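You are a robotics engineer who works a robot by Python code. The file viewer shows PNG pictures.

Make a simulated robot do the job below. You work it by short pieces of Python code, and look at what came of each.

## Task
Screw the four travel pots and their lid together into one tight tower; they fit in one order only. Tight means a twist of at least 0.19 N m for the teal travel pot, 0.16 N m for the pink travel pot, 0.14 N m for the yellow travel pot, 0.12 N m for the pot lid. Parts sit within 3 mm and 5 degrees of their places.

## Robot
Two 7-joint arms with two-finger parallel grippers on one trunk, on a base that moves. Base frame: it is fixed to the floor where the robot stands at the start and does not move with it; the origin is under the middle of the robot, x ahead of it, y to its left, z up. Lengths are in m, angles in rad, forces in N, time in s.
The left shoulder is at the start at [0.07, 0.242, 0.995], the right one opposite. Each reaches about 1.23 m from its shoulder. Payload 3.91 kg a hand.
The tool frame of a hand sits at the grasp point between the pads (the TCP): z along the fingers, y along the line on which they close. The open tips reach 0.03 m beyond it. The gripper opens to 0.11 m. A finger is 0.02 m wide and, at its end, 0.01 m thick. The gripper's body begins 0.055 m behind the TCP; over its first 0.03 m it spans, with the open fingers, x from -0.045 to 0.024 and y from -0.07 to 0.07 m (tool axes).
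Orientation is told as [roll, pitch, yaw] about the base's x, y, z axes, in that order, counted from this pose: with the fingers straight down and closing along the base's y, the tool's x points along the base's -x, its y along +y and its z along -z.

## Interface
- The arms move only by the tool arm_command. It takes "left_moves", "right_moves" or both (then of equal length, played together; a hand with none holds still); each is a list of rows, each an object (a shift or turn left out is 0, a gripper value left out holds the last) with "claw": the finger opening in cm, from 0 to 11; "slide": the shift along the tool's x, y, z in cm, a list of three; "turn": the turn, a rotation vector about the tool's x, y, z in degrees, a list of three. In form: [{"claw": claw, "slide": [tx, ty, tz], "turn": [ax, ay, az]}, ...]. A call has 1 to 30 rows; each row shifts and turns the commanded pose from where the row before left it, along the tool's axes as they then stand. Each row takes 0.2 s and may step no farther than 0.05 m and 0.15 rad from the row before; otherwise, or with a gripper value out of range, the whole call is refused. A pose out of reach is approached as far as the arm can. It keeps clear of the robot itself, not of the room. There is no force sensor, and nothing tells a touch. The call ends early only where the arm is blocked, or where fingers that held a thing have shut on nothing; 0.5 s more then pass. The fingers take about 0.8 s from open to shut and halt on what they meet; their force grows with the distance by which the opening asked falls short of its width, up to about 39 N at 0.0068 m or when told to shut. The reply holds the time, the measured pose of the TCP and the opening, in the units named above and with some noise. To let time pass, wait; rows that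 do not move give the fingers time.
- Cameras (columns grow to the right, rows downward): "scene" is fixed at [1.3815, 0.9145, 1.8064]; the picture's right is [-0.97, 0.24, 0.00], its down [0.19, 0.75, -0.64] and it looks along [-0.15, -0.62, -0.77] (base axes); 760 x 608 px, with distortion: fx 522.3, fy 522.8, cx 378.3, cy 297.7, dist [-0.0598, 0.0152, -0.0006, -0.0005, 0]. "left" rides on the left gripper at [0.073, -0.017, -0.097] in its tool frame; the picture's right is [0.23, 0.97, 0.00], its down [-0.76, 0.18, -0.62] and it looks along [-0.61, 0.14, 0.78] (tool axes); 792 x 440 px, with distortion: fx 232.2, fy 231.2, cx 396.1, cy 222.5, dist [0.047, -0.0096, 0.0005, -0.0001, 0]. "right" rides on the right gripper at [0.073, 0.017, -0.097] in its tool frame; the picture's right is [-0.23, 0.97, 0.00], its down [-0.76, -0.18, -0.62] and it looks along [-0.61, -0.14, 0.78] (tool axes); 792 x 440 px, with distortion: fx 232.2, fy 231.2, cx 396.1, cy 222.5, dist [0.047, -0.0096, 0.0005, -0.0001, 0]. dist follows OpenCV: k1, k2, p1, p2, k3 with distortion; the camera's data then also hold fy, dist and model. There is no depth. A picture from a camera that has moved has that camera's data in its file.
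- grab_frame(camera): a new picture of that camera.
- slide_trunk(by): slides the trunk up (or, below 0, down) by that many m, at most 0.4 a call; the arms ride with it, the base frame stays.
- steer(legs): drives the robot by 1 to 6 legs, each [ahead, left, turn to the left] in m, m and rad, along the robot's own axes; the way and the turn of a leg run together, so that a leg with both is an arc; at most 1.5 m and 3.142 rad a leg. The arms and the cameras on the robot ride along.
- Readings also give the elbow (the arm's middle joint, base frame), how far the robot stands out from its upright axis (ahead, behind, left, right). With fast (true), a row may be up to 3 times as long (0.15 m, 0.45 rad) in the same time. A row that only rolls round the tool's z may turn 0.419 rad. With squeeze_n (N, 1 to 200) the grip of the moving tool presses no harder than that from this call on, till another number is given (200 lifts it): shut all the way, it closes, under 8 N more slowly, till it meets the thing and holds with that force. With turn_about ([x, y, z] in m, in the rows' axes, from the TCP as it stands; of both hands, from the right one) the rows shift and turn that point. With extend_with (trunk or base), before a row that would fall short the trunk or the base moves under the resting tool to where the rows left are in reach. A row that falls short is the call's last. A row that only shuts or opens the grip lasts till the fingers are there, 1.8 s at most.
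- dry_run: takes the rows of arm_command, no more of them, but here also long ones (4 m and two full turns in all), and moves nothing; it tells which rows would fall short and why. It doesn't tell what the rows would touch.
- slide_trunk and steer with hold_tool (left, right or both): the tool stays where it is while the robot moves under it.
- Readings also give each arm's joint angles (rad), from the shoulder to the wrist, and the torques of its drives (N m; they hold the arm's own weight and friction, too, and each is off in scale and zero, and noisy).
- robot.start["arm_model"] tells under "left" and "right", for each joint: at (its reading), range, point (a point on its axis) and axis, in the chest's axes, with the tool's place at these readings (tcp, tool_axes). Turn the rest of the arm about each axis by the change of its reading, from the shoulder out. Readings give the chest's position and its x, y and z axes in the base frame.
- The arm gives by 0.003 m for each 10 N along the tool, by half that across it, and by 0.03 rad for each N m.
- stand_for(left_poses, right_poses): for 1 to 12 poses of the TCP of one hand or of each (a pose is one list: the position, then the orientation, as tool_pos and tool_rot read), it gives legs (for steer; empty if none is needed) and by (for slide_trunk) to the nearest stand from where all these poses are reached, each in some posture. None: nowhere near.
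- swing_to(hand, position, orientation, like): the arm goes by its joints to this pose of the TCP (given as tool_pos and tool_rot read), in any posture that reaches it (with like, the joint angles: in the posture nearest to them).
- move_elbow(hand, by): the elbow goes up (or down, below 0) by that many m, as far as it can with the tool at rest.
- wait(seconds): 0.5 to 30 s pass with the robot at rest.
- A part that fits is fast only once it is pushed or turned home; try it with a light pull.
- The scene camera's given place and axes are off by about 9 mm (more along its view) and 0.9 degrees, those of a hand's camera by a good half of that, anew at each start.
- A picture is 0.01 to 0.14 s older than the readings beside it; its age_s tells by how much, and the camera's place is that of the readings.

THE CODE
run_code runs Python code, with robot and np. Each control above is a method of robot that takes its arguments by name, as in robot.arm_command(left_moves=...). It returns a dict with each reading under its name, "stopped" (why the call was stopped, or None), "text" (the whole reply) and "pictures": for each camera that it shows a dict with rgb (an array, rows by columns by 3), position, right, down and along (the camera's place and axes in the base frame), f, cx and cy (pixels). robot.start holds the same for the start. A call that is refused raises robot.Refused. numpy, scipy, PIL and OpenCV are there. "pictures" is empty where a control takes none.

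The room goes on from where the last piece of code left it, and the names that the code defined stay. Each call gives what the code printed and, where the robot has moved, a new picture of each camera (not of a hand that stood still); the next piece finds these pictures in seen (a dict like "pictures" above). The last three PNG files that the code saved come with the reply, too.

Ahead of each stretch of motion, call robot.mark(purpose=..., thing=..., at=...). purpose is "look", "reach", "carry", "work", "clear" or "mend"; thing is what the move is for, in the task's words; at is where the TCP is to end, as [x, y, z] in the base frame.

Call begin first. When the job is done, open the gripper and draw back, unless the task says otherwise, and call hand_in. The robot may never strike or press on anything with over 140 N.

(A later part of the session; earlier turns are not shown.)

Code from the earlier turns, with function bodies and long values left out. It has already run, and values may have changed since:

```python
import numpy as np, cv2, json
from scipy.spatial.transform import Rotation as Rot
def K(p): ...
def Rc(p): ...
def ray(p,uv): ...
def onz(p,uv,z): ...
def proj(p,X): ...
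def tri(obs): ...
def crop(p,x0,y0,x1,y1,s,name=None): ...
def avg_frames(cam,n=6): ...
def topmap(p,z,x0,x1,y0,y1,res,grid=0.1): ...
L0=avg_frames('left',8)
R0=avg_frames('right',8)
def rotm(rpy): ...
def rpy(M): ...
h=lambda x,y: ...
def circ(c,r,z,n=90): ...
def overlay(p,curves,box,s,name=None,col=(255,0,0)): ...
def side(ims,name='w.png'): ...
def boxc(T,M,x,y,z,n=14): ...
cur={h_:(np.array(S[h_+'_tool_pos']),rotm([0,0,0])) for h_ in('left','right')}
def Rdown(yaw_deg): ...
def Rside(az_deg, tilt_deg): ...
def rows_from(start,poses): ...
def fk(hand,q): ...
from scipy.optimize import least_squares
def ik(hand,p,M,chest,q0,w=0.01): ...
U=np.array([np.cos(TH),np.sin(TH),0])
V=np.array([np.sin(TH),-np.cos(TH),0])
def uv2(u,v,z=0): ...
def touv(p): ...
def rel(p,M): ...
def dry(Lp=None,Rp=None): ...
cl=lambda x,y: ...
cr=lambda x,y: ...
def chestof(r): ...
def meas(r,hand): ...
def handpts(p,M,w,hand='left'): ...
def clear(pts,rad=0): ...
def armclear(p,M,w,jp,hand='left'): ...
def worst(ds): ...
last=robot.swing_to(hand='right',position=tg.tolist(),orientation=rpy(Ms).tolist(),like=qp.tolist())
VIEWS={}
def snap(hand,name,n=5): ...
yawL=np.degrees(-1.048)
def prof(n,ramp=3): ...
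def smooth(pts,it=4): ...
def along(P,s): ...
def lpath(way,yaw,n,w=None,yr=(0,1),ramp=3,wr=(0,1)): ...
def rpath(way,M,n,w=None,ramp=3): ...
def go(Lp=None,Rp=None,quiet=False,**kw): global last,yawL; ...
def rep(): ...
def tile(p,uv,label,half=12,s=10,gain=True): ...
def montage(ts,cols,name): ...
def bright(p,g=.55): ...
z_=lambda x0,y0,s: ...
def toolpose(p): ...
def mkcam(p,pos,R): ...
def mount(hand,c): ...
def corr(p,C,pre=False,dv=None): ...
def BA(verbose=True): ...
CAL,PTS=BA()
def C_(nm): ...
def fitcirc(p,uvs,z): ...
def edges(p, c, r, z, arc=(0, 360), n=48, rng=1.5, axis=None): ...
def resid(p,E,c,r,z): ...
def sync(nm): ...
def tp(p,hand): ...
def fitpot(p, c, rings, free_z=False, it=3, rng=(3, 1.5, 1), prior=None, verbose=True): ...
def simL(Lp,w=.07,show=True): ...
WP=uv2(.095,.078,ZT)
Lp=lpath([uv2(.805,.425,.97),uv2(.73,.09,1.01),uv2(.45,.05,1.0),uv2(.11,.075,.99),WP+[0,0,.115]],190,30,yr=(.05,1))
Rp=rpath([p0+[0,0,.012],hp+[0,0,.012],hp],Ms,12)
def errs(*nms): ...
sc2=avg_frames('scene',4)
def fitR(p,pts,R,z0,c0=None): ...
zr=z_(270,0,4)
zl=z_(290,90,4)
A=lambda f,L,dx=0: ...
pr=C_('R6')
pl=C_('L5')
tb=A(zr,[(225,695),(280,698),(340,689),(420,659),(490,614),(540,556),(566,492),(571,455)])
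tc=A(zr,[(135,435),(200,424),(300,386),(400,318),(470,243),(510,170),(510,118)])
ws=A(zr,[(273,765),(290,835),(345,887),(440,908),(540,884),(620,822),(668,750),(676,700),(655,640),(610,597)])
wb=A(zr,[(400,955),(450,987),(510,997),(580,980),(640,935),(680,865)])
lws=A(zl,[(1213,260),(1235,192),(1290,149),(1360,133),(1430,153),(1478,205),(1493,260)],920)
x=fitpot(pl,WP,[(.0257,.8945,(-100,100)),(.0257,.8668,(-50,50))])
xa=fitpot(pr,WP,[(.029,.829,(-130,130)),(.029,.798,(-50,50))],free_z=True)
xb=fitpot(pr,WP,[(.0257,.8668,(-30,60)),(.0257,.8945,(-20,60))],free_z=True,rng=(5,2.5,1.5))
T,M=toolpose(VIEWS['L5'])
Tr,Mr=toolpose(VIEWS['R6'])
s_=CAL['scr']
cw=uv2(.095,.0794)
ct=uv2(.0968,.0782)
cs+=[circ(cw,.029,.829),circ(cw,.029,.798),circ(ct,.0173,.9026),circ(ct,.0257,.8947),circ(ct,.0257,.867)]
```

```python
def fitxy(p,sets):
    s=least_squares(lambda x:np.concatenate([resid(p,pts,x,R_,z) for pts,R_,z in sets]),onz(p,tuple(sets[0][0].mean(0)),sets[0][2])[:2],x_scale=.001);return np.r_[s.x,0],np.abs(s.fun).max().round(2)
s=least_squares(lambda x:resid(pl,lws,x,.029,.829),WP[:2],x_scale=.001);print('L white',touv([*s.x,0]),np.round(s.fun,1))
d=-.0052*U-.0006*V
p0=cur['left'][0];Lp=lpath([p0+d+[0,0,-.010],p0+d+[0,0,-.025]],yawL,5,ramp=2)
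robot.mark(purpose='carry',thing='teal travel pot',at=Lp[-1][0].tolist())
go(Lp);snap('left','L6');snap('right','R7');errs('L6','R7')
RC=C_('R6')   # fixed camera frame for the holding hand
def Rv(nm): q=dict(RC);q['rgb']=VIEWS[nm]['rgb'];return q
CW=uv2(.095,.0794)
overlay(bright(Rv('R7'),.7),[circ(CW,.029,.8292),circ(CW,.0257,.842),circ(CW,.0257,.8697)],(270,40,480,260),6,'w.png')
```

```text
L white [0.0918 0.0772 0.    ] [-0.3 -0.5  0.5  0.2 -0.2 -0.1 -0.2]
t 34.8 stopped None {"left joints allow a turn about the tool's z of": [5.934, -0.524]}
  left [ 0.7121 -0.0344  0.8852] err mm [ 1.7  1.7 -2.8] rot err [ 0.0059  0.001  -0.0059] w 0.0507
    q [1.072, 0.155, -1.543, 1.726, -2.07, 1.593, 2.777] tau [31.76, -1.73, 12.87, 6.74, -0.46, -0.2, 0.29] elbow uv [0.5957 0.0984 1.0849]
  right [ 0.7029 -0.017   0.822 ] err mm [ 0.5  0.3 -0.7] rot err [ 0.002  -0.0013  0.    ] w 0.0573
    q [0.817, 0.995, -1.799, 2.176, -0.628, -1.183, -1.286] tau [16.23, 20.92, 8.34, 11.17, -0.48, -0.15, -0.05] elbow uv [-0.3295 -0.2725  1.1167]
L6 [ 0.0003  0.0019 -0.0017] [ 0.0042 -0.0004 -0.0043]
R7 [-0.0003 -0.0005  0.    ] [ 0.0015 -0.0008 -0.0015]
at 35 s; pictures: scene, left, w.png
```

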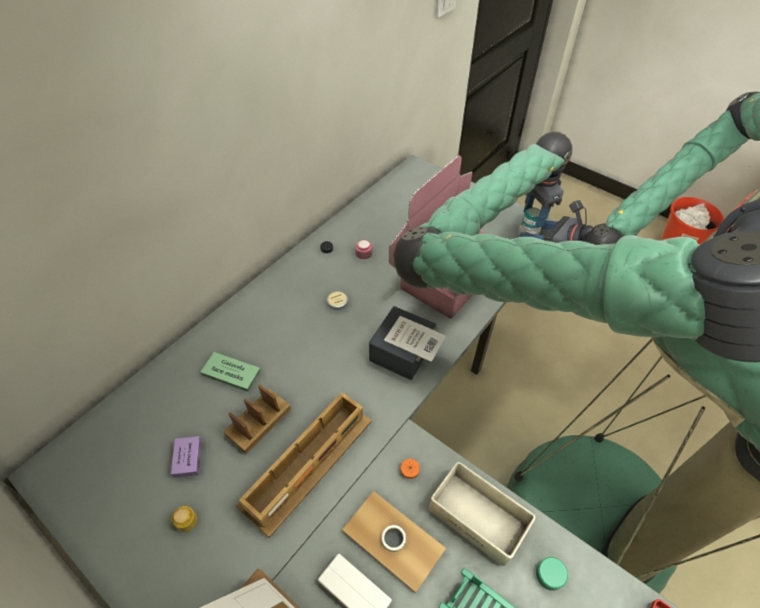

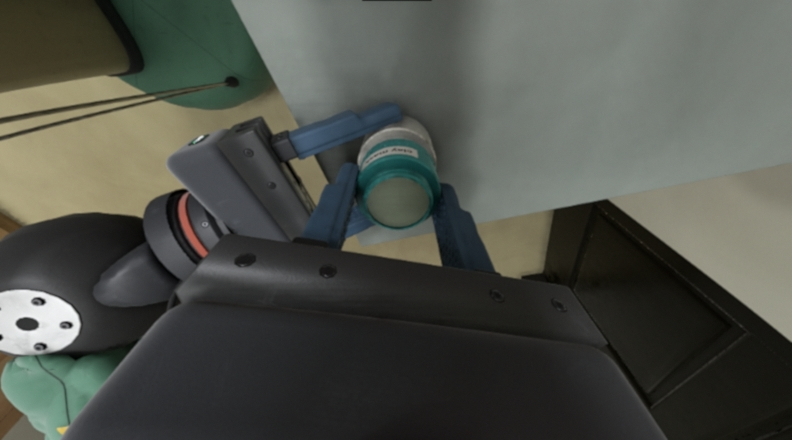

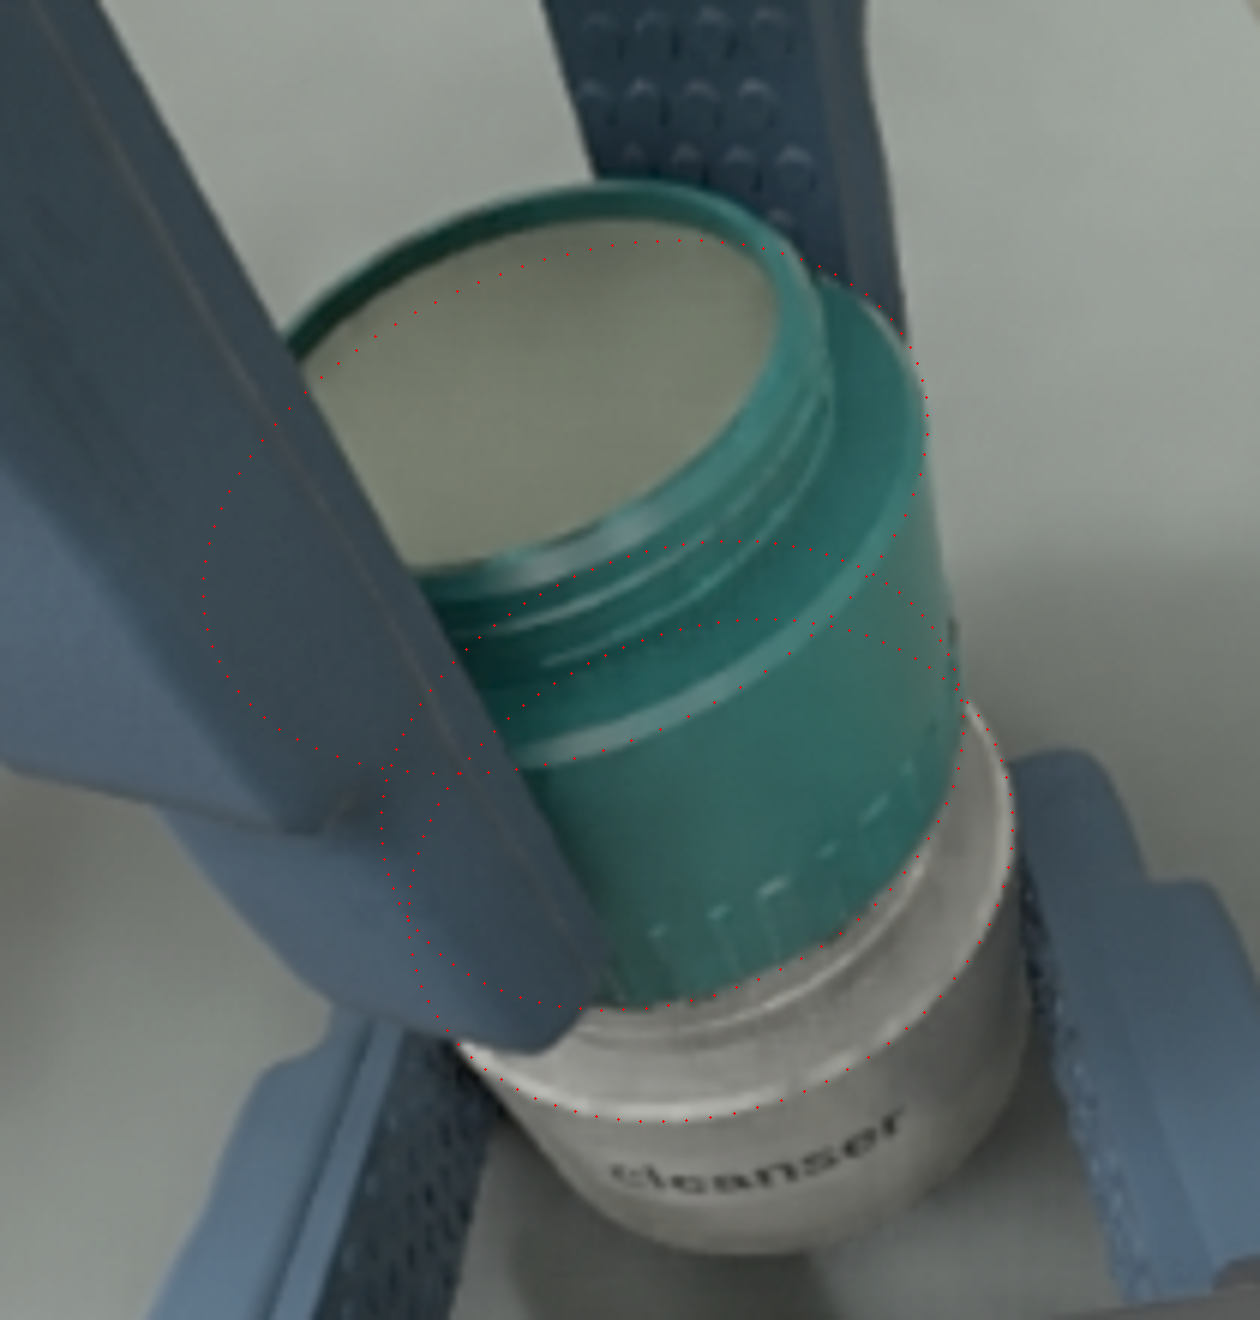

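```python
def tealpose(nm,z0,arc=(-10,70)):
    x=fitpot(Rv(nm),CW,[(.0257,z0,arc),(.0257,z0+.0277,(arc[0],110))],free_z=True,rng=(2,1.5,1));print('  teal uv off mm',np.round((touv([x[0],x[1],0])-touv(CW))[:2]*1e3,2),'base z',z0+x[2]);return x
tealpose('R7',.842)
print(touv(fitpot(C_('L6'),uv2(.0918,.0772),[(.029,.829,(-80,80))])),touv(fitpot(C_('L6'),uv2(.092,.077),[(.0173,toolpose(VIEWS['L6'])[0][2]-.0088,(0,360))])))
p0=cur['left'][0];Lp=lpath([p0-.0003*U+[0,0,-.0105]],yawL,4,ramp=2)
robot.mark(purpose='carry',thing='teal travel pot',at=Lp[-1][0].tolist())
go(Lp);snap('left','L7');snap('right','R8');errs('L7','R8')
x=tealpose('R8',.8325)
side([overlay(bright(Rv('R8'),.7),[circ(CW,.029,.8292),circ(CW,.0257,.8315),circ(CW,.0257,.8315+.0277)],(280,70,480,260),5),crop(bright(VIEWS['L7'],.7),310,90,490,260,5)])
```

```text
fit [ 0.7165 -0.0355 -0.0012] n [40, 46] med 0.16 bias [0.14, -0.09]
  teal uv off mm [0.05 1.24] base z 0.8407528748247918
fit [ 0.711  -0.0337  0.    ] n [44] med 0.18 bias [-0.01]
fit [ 0.7119 -0.034   0.    ] n [42] med 0.16 bias [-0.01]
[0.0918 0.0759 0.    ] [0.0922 0.0766 0.    ]
t 35.8 stopped None {"left joints allow a turn about the tool's z of": [5.934, -0.698]}
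  left [ 0.7111 -0.0342  0.8778] err mm [0.9 2.1 0.3] rot err [ 0.0039  0.0007 -0.0059] w 0.0507
    q [1.065, 0.154, -1.548, 1.719, -2.079, 1.587, 2.773] tau [28.4, -1.47, 9.6, 4.78, -0.49, -0.79, 0.24] elbow uv [0.5959 0.0973 1.082 ]
  right [ 0.7027 -0.017   0.8219] err mm [ 0.3  0.3 -0.8] rot err [ 0.002  -0.0013  0.    ] w 0.0573
    q [0.817, 0.995, -1.799, 2.175, -0.63, -1.182, -1.285] tau [17.36, 19.8, 8.86, 10.48, -0.75, 0.18, -0.2] elbow uv [-0.3295 -0.2725  1.1167]
L7 [0.001  0.0001 0.0022] [ 0.0049 -0.001  -0.0062]
R8 [-0.0003 -0.0005 -0.0001] [ 0.0015 -0.0013 -0.0018]
fit [ 0.7159 -0.0353  0.001 ] n [48, 45] med 0.13 bias [0.1, -0.06]
  teal uv off mm [-0.31  0.76] base z 0.8335205760838847
at 36 s; pictures: scene, left, w.png
```

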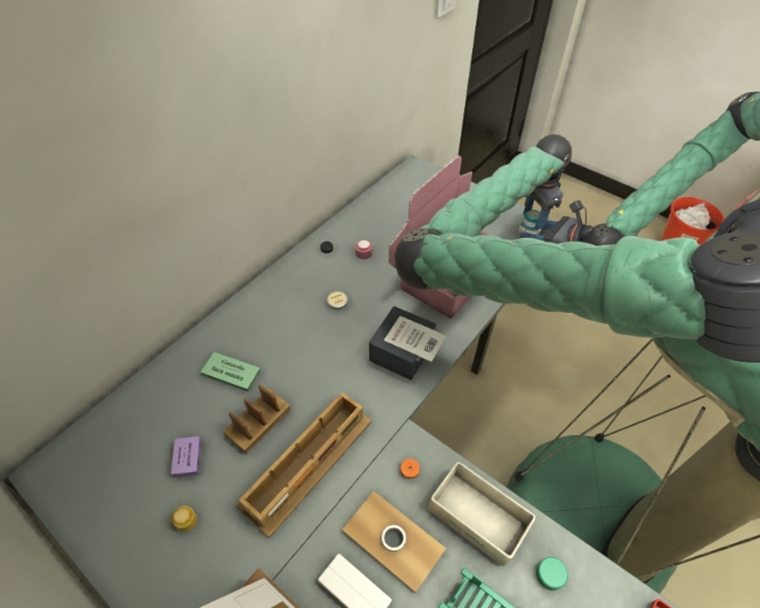

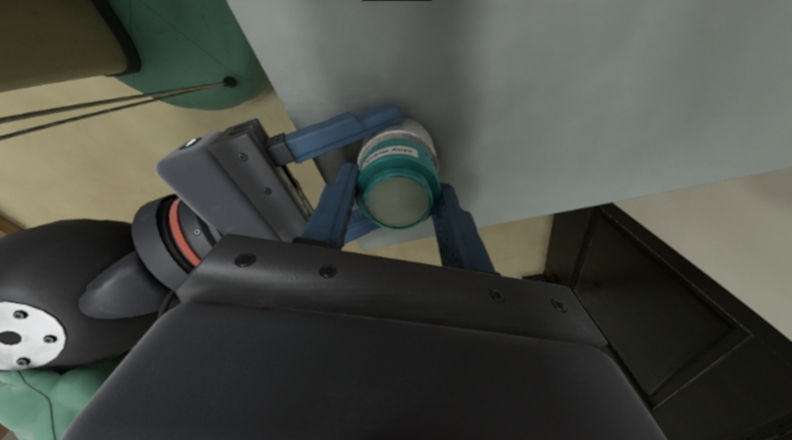

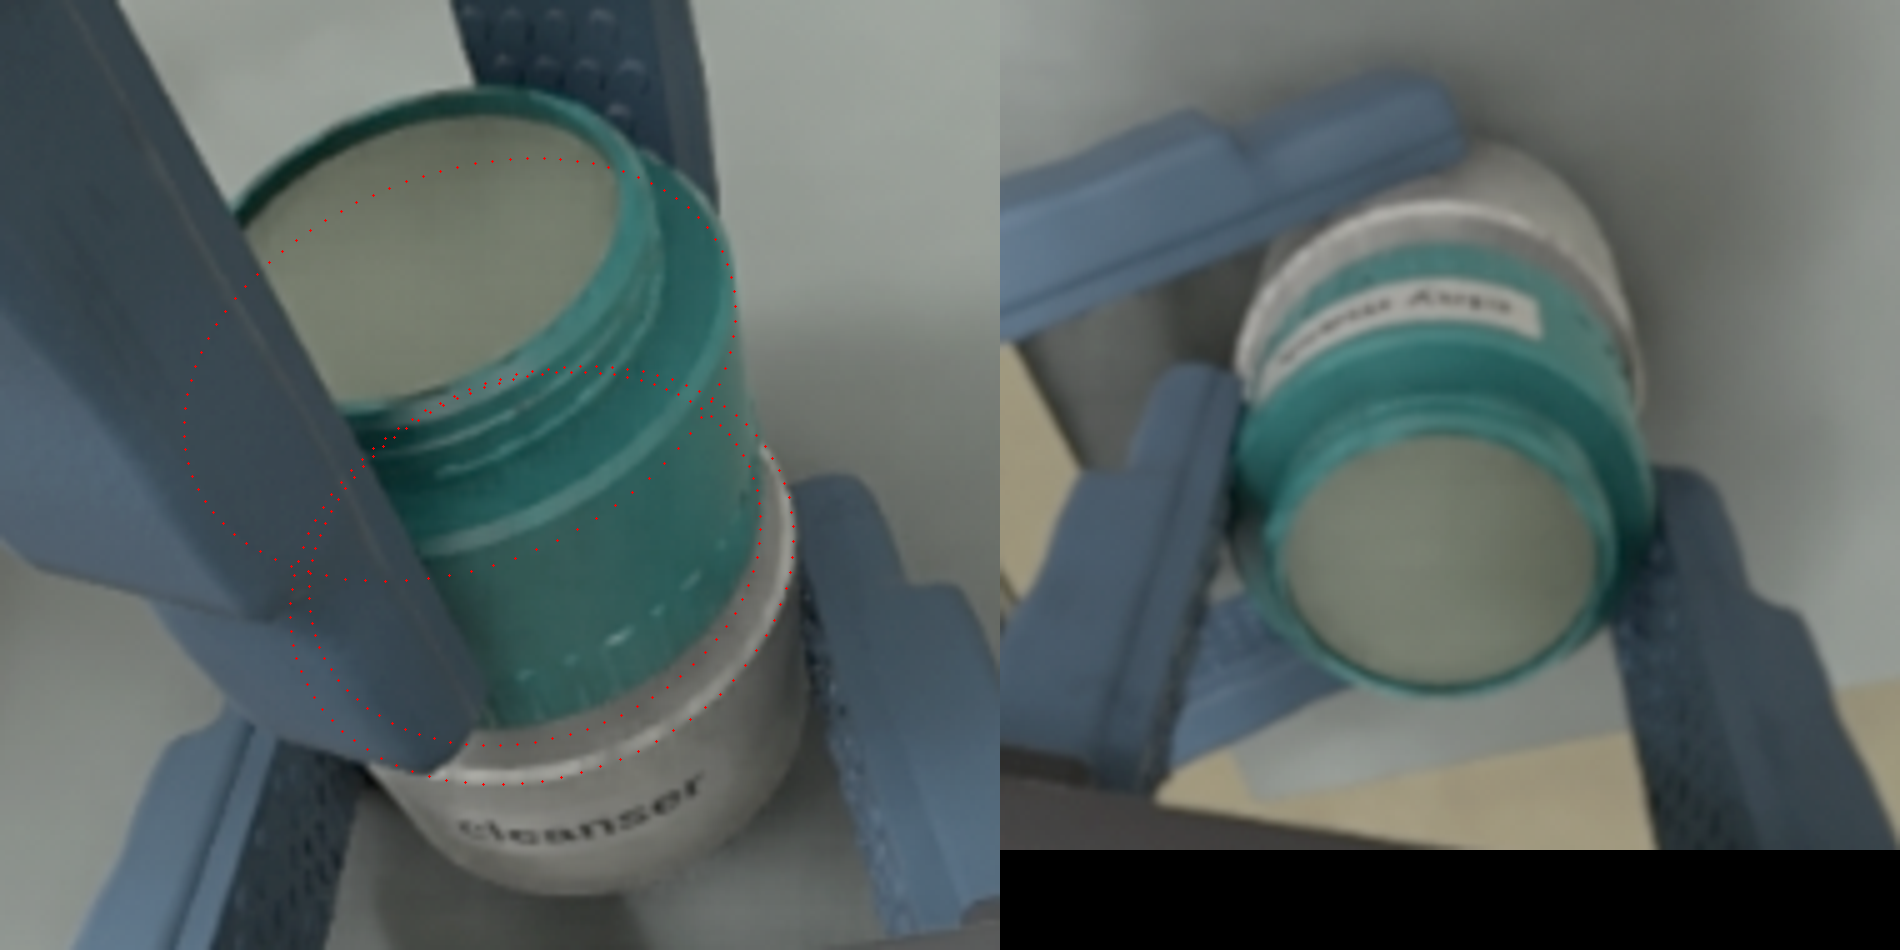

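```python
camL=mkcam(L0,*mount('left',CAL['left']));camR=mkcam(R0,*mount('right',CAL['right']))
def onx(p,uv,x): o,d=ray(p,uv);return o+d*(x-o[0])/d[0]
for n,uv in(('rail end back',h(1211,686)),('rail end front',h(1133,570)),('rail other back',h(354,582)),('rail other front',h(450,470)),('housing',h(1260,770)),('housing2',h(1338,880)),('housing o',h(290,670)),('housing o2',h(122,880))):
    print(n,onx(camL,uv,.0227))
print('lens rel pot',touv(RC['position'])-touv(CW),np.linalg.norm((RC['position']-CW)[:2]))
sc3=avg_frames('scene',6);sc3['hand']='scene';VIEWS['sc3']=sc3
cs=boxc(RC['position'],Rc(RC),(-.013,.013),(-.013,.013),(-.024,0),6)
T,M=toolpose(VIEWS['L7']);cs+=boxc(T+.004*U,M,(-.023,.023),(-.056,.056),(-.055,-.1),10)
side([overlay(C_('sc3'),cs,(515,165,605,245),10),crop(sc3,515,165,605,245,10)])
```

```text
rail end back [ 0.0227  0.0529 -0.0724]
rail end front [ 0.0227  0.0535 -0.0534]
rail other back [ 0.0227 -0.0535 -0.0724]
rail other front [ 0.0227 -0.0537 -0.0548]
housing [ 0.0227  0.0515 -0.0822]
housing2 [ 0.0227  0.052  -0.0918]
housing o [ 0.0227 -0.0526 -0.0815]
housing o2 [ 0.0227 -0.0522 -0.0955]
lens rel pot [-0.0193 -0.0855  0.9297] 0.08761179813083737
at 36 s; pictures: w.png
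```

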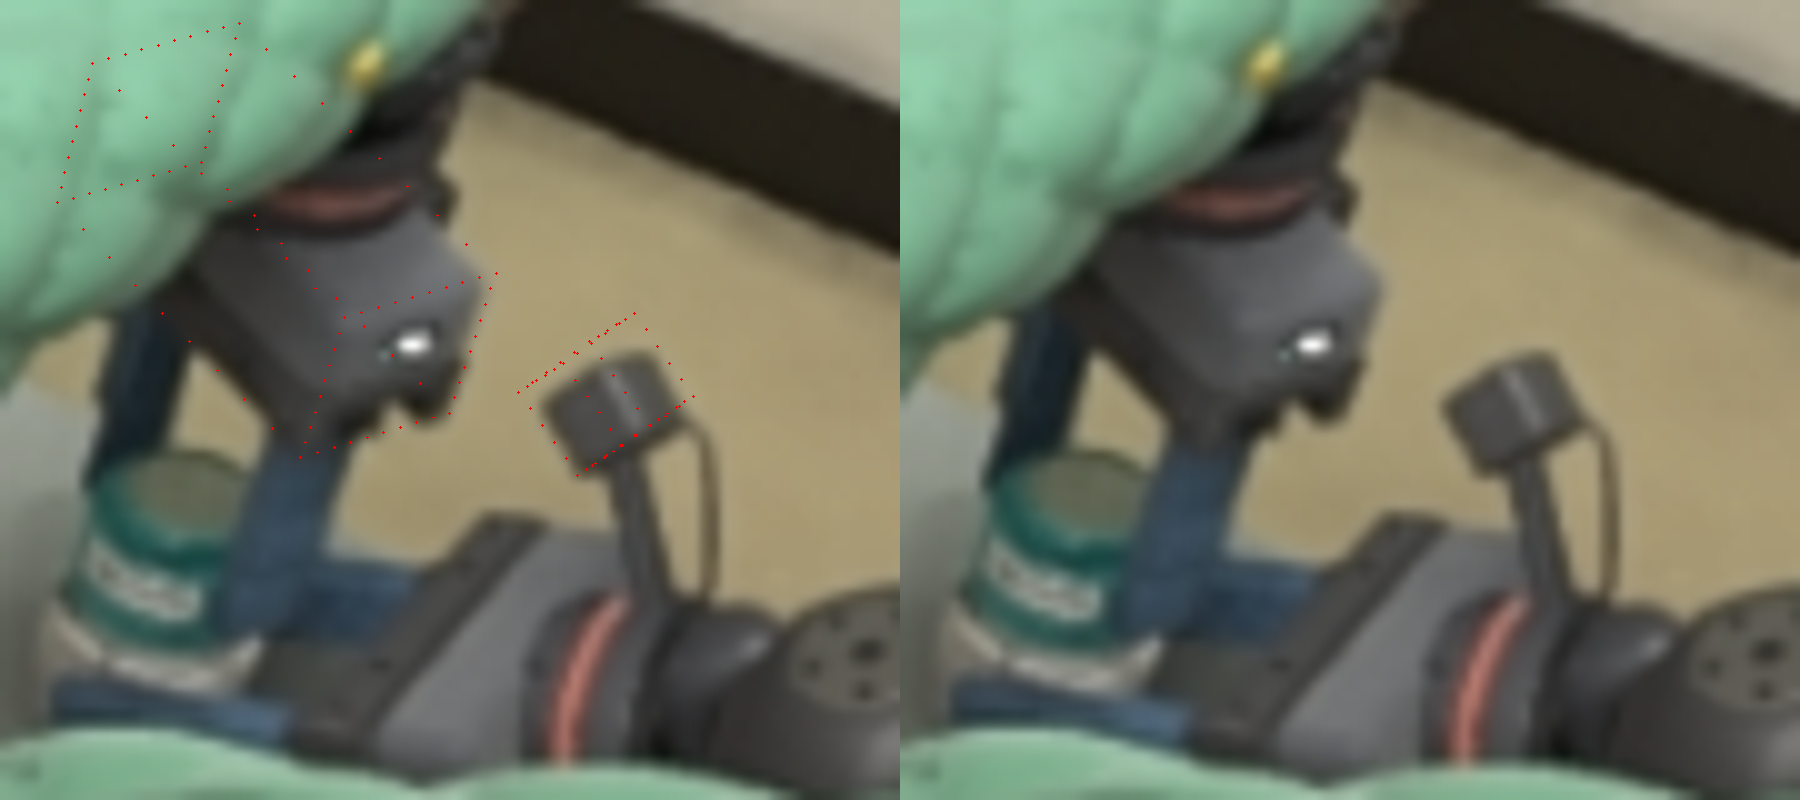

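```python
def twist(deg,step=17,quiet=True,ramp=2):
    n=max(2,int(np.ceil(abs(deg)/step))+1);s=prof(n,ramp);p=cur['left'][0]
    Lp=[(p,Rdown(yawL-deg*a)) for a in s]
    return go(Lp,quiet=quiet)
_rf=rows_from
def rows_from(start,poses):
    rows=_rf(start,poses)
    for r_ in rows:
        for k in('slide','turn'): r_[k]=[0. if abs(a)<1e-6 else float(a) for a in r_[k]]
    return rows
def status(tag):
    snap('left','L'+tag,3);snap('right','R'+tag,3)
    T,M=toolpose(VIEWS['L'+tag]);Tr,Mr=toolpose(VIEWS['R'+tag])
    print(tag,'yaw',round(yawL,1),'stop',last['stopped'],'Lpos',T,'dpos',np.round((T-cur['left'][0])*1e3,1),'Lrot',Rot.from_matrix(M@cur['left'][1].T).as_rotvec(),'Rrot',Rot.from_matrix(Mr@cur['right'][1].T).as_rotvec(),'w',last['left_grip_width'],last['right_grip_width'],'q7',last['left_joint angles'][6],'\n    tauL',last['left_joint torques'],'tauR',last['right_joint torques'])
robot.mark(purpose='work',thing='teal travel pot',at=cur['left'][0].tolist())
twist(210);status('t1');rep()
sc4=avg_frames('scene',4)
side([overlay(bright(Rv('Rt1'),.7),[circ(CW,.029,.8292),circ(CW,.0257,.8315),circ(CW,.0257,.8315+.0277)],(280,70,480,260),4),crop(bright(VIEWS['Lt1'],.7),310,90,490,260,4),crop(sc4,515,165,605,245,6)])
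```

```text
t1 yaw -20.0 stop None Lpos [ 0.7125 -0.0366  0.8764] dpos [ 2.4 -0.3 -1.1] Lrot [ 0.0062 -0.0041  0.0036] Rrot [ 0.0009 -0.003  -0.0087] w 0.0507 0.0573 q7 -0.75 
    tauL [32.59, -2.3, 14.61, 3.74, -0.14, -1.95, 0.54] tauR [18.72, 15.71, 9.71, 12.99, -1.07, 1.65, -0.43]
t 39.0 stopped None {"left joints allow a turn about the tool's z of": [2.269, -4.363]}
  left [ 0.7132 -0.0348  0.8749] err mm [ 3.   1.5 -2.6] rot err [ 0.004  -0.0036  0.0051] w 0.0507
    q [1.401, 0.099, -1.92, 1.716, -1.81, 1.243, -0.75] tau [32.59, -2.3, 14.61, 3.74, -0.14, -1.95, 0.54] elbow uv [0.5587 0.1508 1.2391]
  right [ 0.7003 -0.018   0.8228] err mm [-2.1 -0.7  0.1] rot err [ 0.0007 -0.0028 -0.007 ] w 0.0573
    q [0.815, 0.997, -1.799, 2.176, -0.63, -1.187, -1.283] tau [18.72, 15.71, 9.71, 12.99, -1.07, 1.65, -0.43] elbow uv [-0.3275 -0.2769  1.1157]
at 39 s; pictures: scene, left
```

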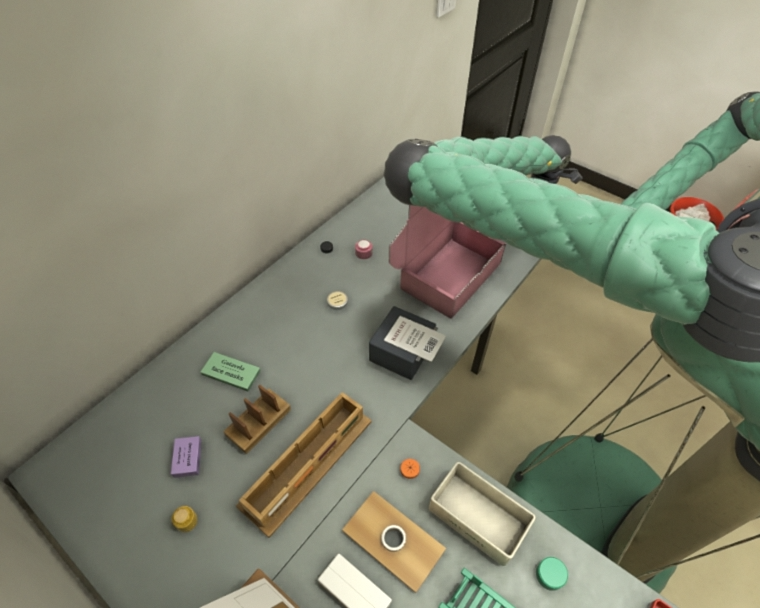

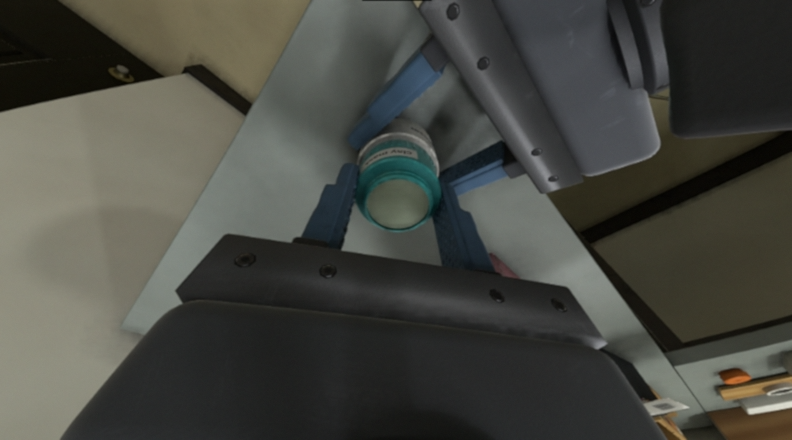

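```python
def wrench(r_,hand,tau0):
    q=np.array(r_[hand+'_joint angles']);cp,cR=chestof(r_);a,B,_=fk(hand,q);J=[]
    for i in range(7):
        d=np.zeros(7);d[i]=1e-5;a2,B2,_=fk(hand,q+d);J.append(np.r_[cR@(a2-a),cR@Rot.from_matrix(B2@np.linalg.inv(B)).as_rotvec()]/1e-5)
    J=np.array(J);sg=np.array([1,1,.7,.7,.15,.15,.1]);pr_=np.diag(1/np.array([30,30,30,.3,.3,1.]))
    return np.linalg.lstsq(np.r_[J/sg[:,None],pr_],np.r_[(np.array(r_[hand+'_joint torques'])-tau0)/sg,np.zeros(6)],rcond=None)[0]
tauR0=np.array([17.2,21.9,8.0,11.25,-.6,-.14,-.22])
w=wrench(last,'right',tauR0);print('right exerts',w,'u,v',w[:3]@U,w[:3]@V)
side([overlay(bright(Rv('Rt1'),.7),[circ(CW,.029,.8292),circ(CW,.0257,.8315),circ(CW,.0257,.8315+.0277)],(280,70,480,260),5),crop(bright(VIEWS['Lt1'],.7),310,90,490,260,5)],'w2.png')
```

```text
right exerts [10.146   0.2149 -1.5998  0.0885  0.1577  0.3309] u,v 8.148665209140507 6.048765434464162
at 39 s; pictures: w2.png
```

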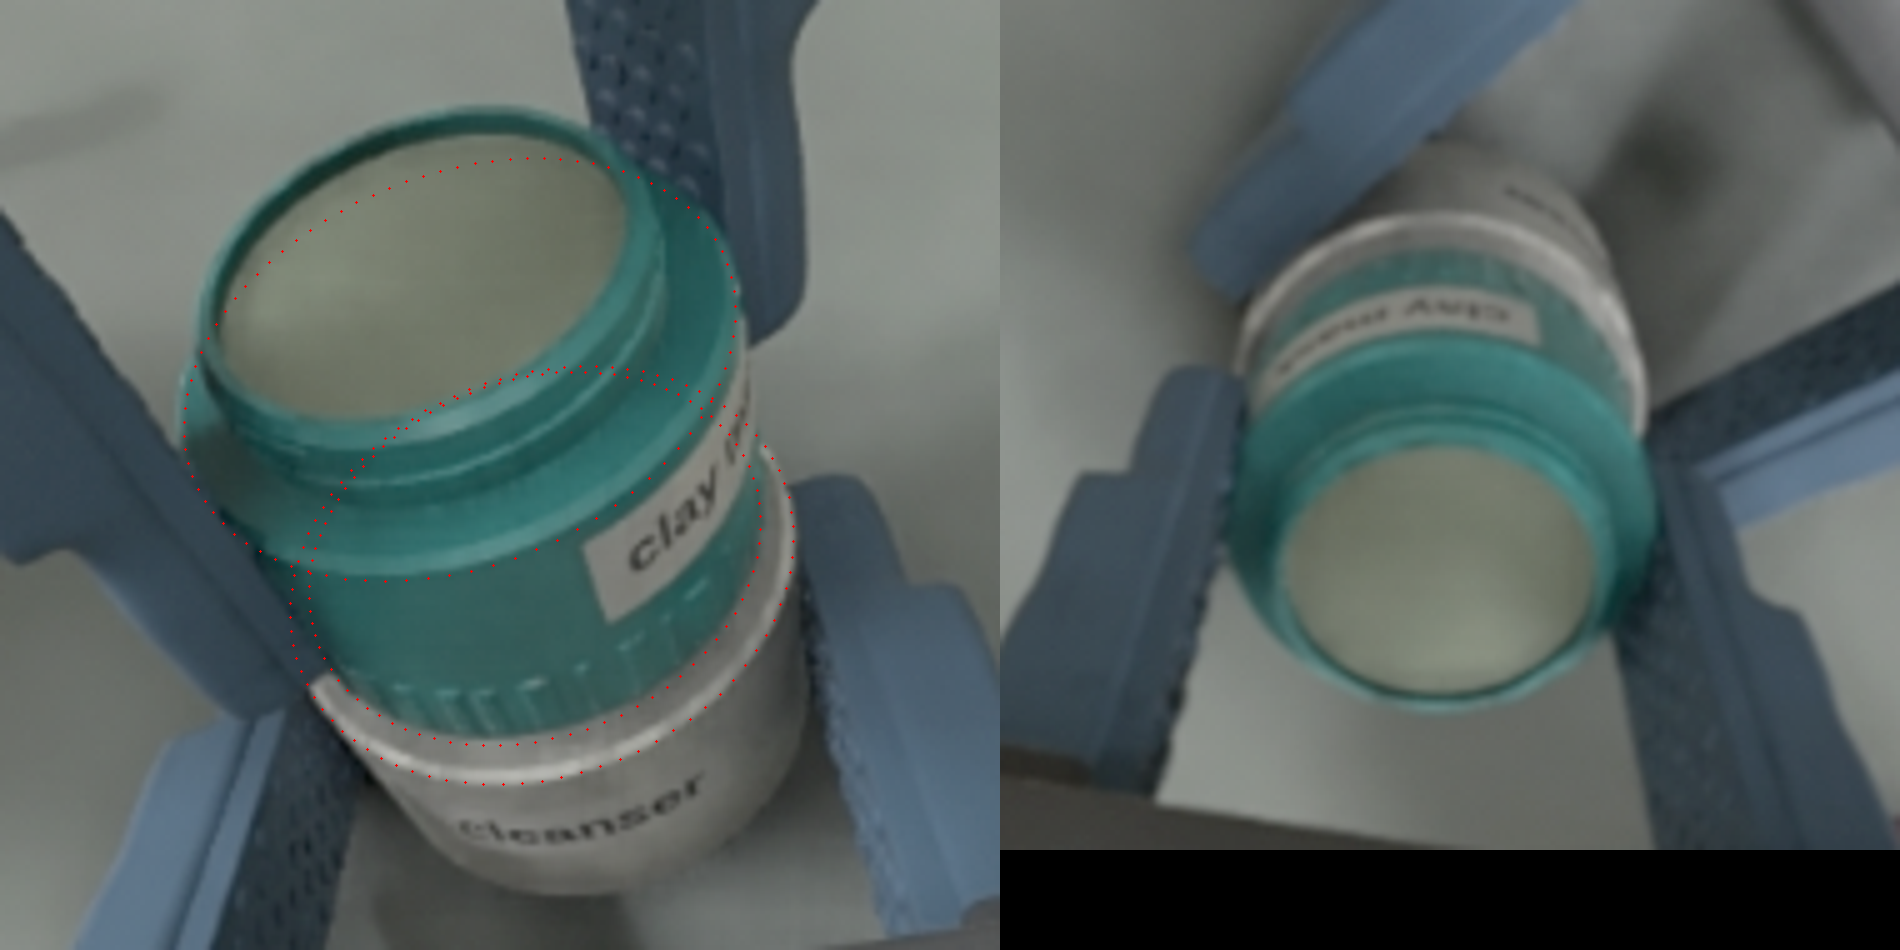

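```python
pr=C_('Rt1');pl=C_('Lt1');print(pr['position'],pl['position'])
cs=boxc(pr['position'],Rc(pr),(-.0125,.0125),(-.0115,.0115),(-.022,0),12)
print(np.concatenate(cs)[:,2].max())
overlay(bright(pl,.6),cs,(560,0,792,200),5,'w.png')
print(dry([(cur['left'][0],Rdown(yawL-a)) for a in range(15,125,15)]))
```

```text
[0.6454 0.0202 0.9281] [ 0.6352 -0.0289  0.979 ]
0.9550177724269274
every row is in reach
at 39 s; pictures: scene, w.png
```

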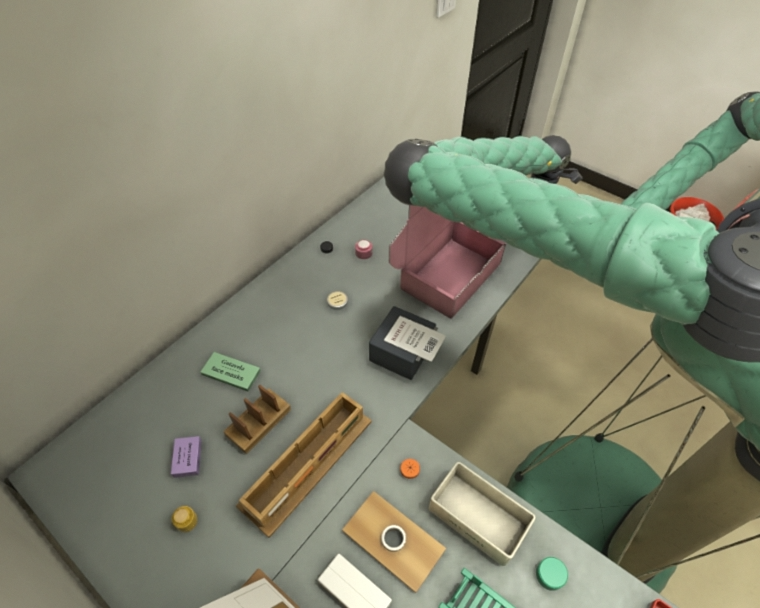

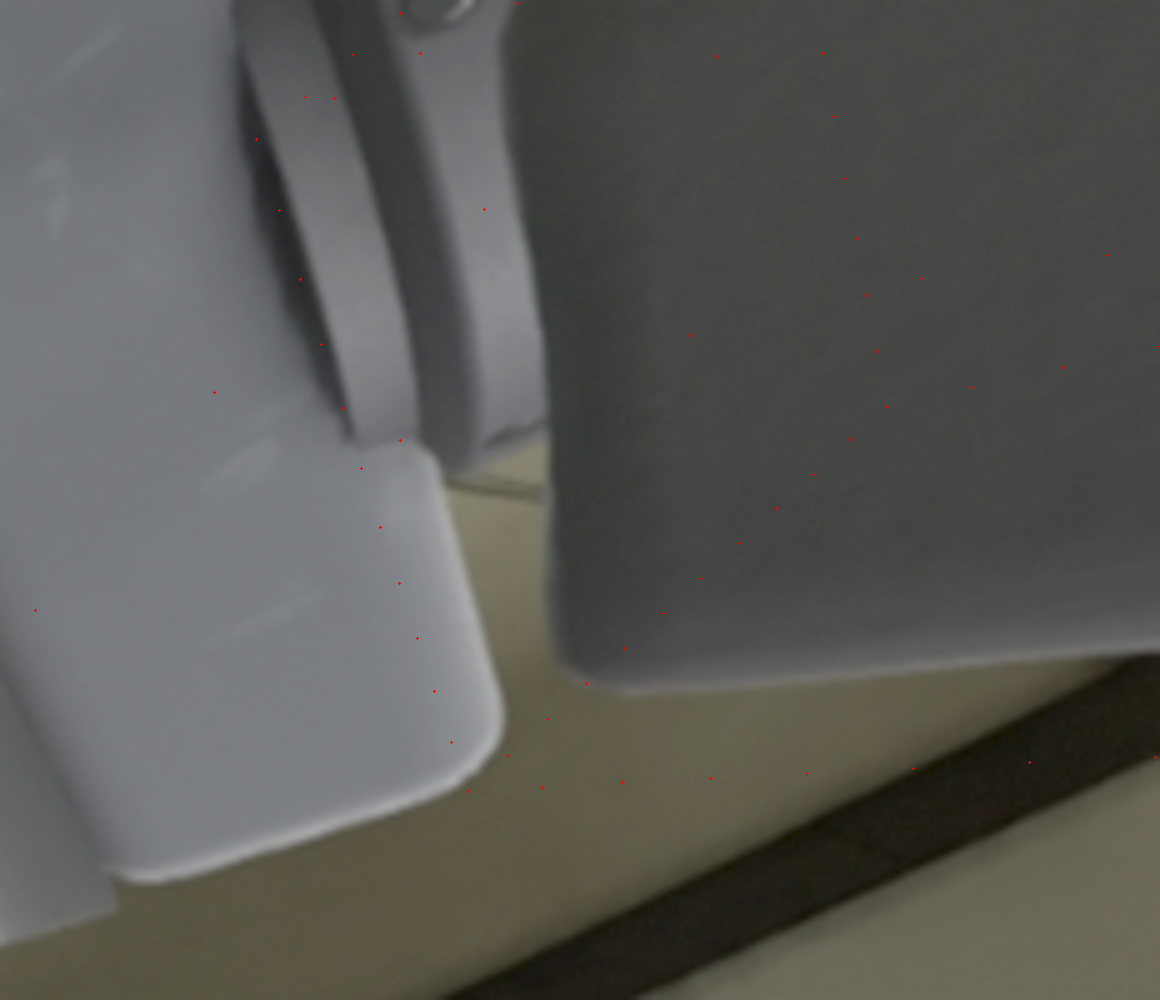

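```python
def screw(deg,Cxy,e,dz=0.,step=8.3,nrel=3):
    n=max(3,int(np.ceil(abs(deg)/step))+2);s=prof(n,2);p=cur['left'][0];M0=cur['left'][1]
    e3=np.array([e[0],e[1],0.]);off0=(p+M0@e3)[:2]-Cxy;Lp=[]
    for i,a in enumerate(s):
        M=Rdown(yawL-deg*a);q=np.r_[Cxy+off0*max(0,1-(i+1)/min(n,nrel)),p[2]+dz*a]-M@e3;Lp.append((q,M))
    return go(Lp,quiet=True)
def loads():
    w=wrench(last,'right',tauR0);print('    right exerts',np.round(w,2))
def show(tag,curves=(),box=(280,70,480,260),s=5):
    side([overlay(bright(Rv('R'+tag),.7),curves,box,s),crop(bright(VIEWS['L'+tag],.7),310,90,490,260,5)],'v_'+tag+'.png')
P0=cur['left'][0].copy();Cax=P0[:2]+[.00295,.0005]
robot.mark(purpose='work',thing='teal travel pot',at=cur['left'][0].tolist())
screw(120,Cax,(.0015,0),dz=-.001);status('t2');loads()
tc_=lambda z:[circ(CW,.029,.8292),circ(CW,.0257,z),circ(CW,.0257,z+.0277)]
tealpose('Rt1',.8323,(-50,20));tealpose('Rt2',.8315,(-50,20))
show('t2',tc_(.8315))
```

```text
t2 yaw -140.0 stop None Lpos [ 0.7115 -0.0368  0.8748] dpos [-0.5 -0.1 -1.7] Lrot [-0.001  -0.0013 -0.0022] Rrot [ 0.0011 -0.0015 -0.0021] w 0.0507 0.0573 q7 -2.822 
    tauL [34.61, 4.25, 11.87, -0.46, -0.69, 0.46, 0.34] tauR [17.41, 24.08, 8.86, 8.53, -0.3, -0.73, -0.23]
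    right exerts [-0.82 -4.13 -1.88 -0.01  0.02 -0.05]
fit [ 0.7157 -0.0349 -0.0002] n [48, 41] med 0.23 bias [0.12, -0.17]
  teal uv off mm [-0.27  0.33] base z 0.8320926628378507
fit [ 0.7155 -0.0345 -0.0001] n [27, 41] med 0.29 bias [-0.05, 0.04]
  teal uv off mm [-0.13 -0.17] base z 0.8314404581658992
at 43 s; pictures: scene, left, v_t2.png
```

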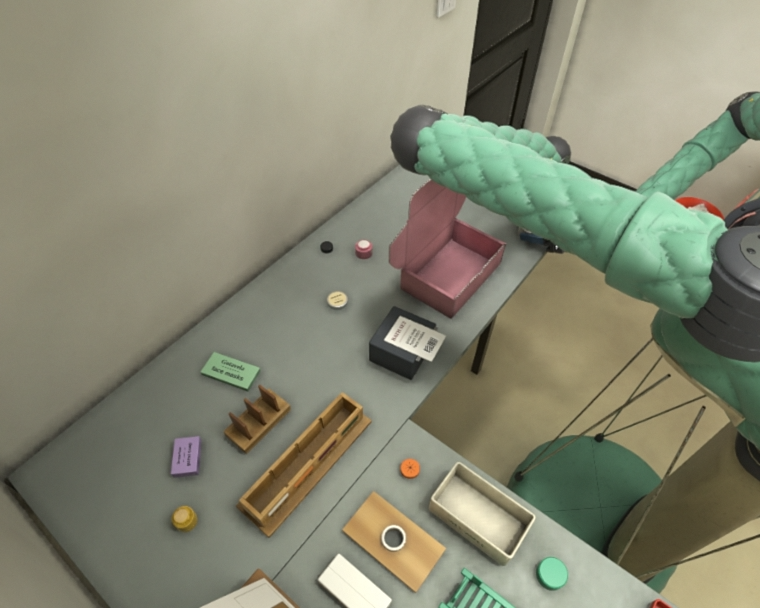

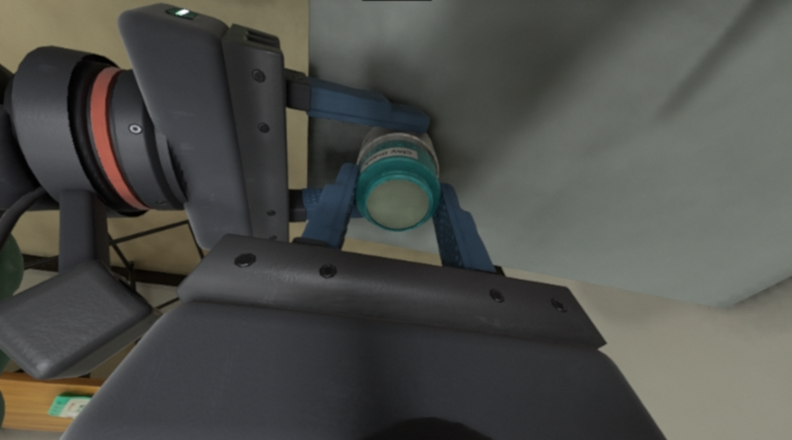

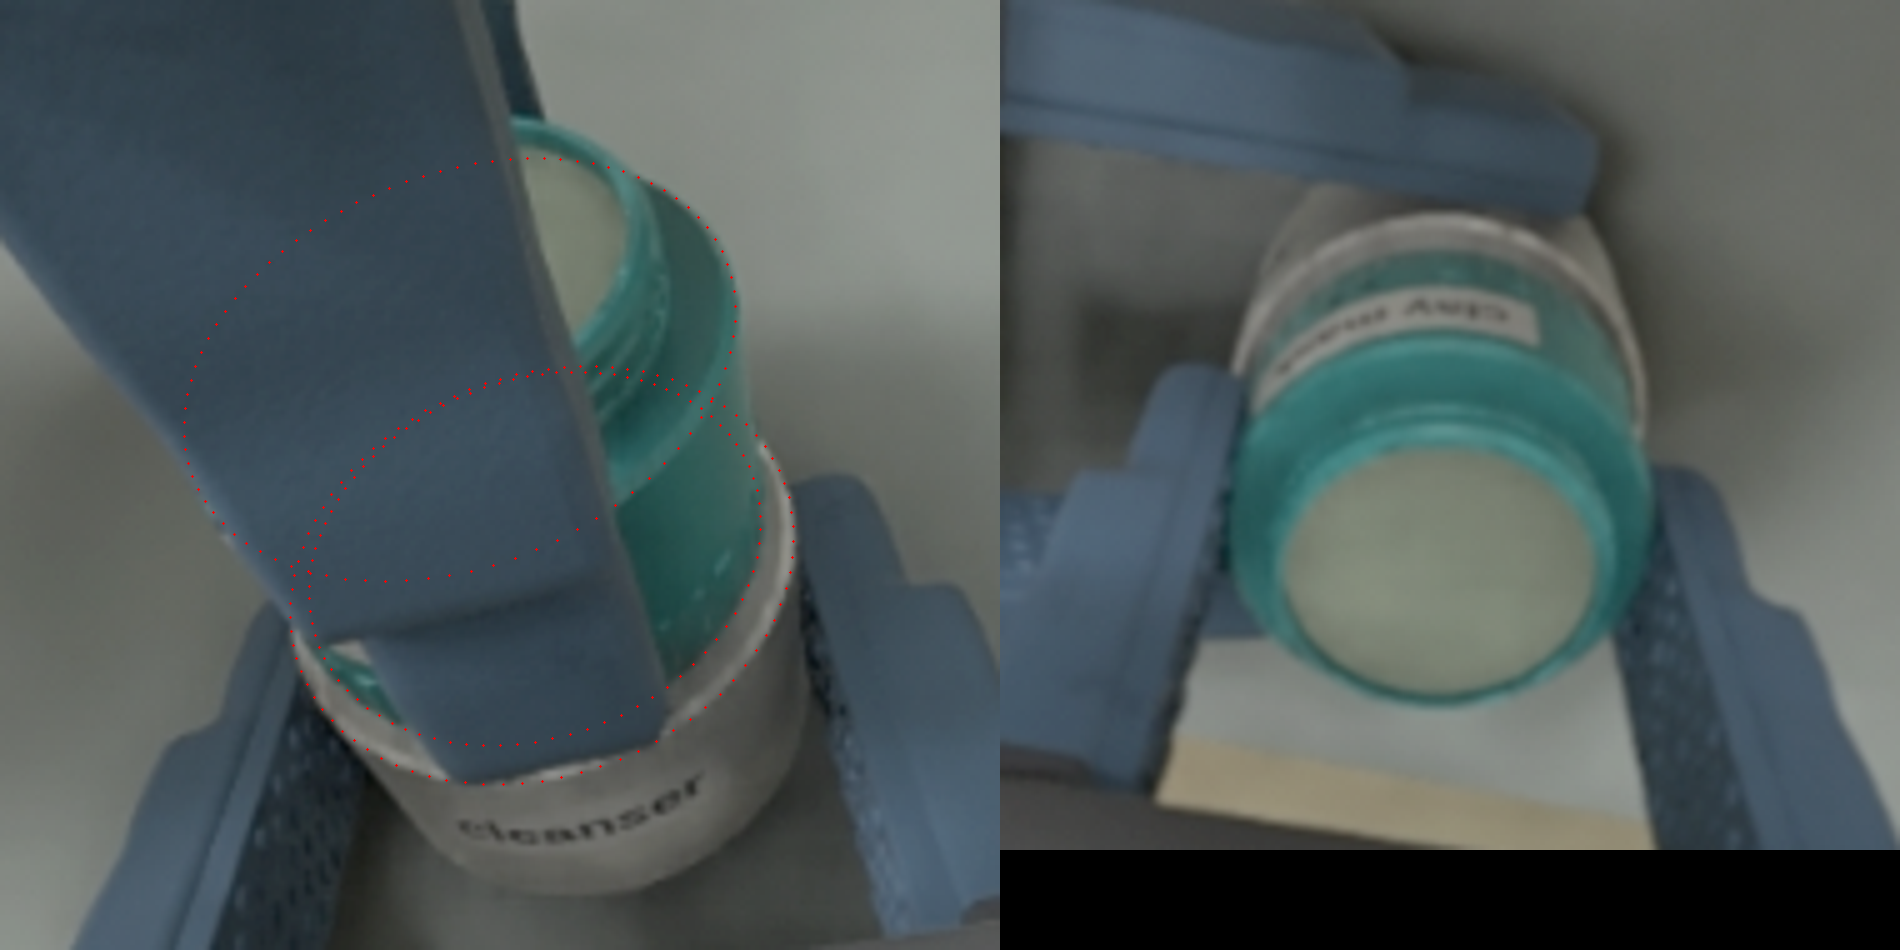

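```python
def regrip(deg,wopen,xy,dz=0.,**kw):
    p,M=cur['left'];p1=np.r_[xy,p[2]+dz];n=int(np.ceil((deg-8)/22))+1
    Lp=[(p,M,wopen),(p1,Rdown(yawL+8),None)]+[(p1,Rdown(yawL+8+(deg-8)*a),None) for a in prof(n,2)]
    Lp.append((p1,Lp[-1][1],0.))
    return go(Lp,quiet=True,**kw)
Cax=Cax+[-.0002,-.001]
robot.mark(purpose='work',thing='teal travel pot',at=[*Cax,cur['left'][0][2]])
regrip(240,6.0,Cax);status('t3');loads()
show('t3',tc_(.8315))
```

```text
t3 yaw 100.0 stop None Lpos [ 0.7143 -0.0358  0.876 ] dpos [ 1.4  1.  -0.5] Lrot [0.0013 0.0002 0.0052] Rrot [ 0.0006 -0.0025 -0.0017] w 0.051 0.0573 q7 1.288 
    tauL [33.49, 0.34, 13.09, 3.64, -0.6, 0.15, 0.29] tauR [17.47, 23.47, 8.62, 9.86, -0.18, -0.33, -0.42]
    right exerts [-0.45 -2.71 -1.14  0.14  0.27  0.12]
at 47 s; pictures: scene, left, v_t3.png
```

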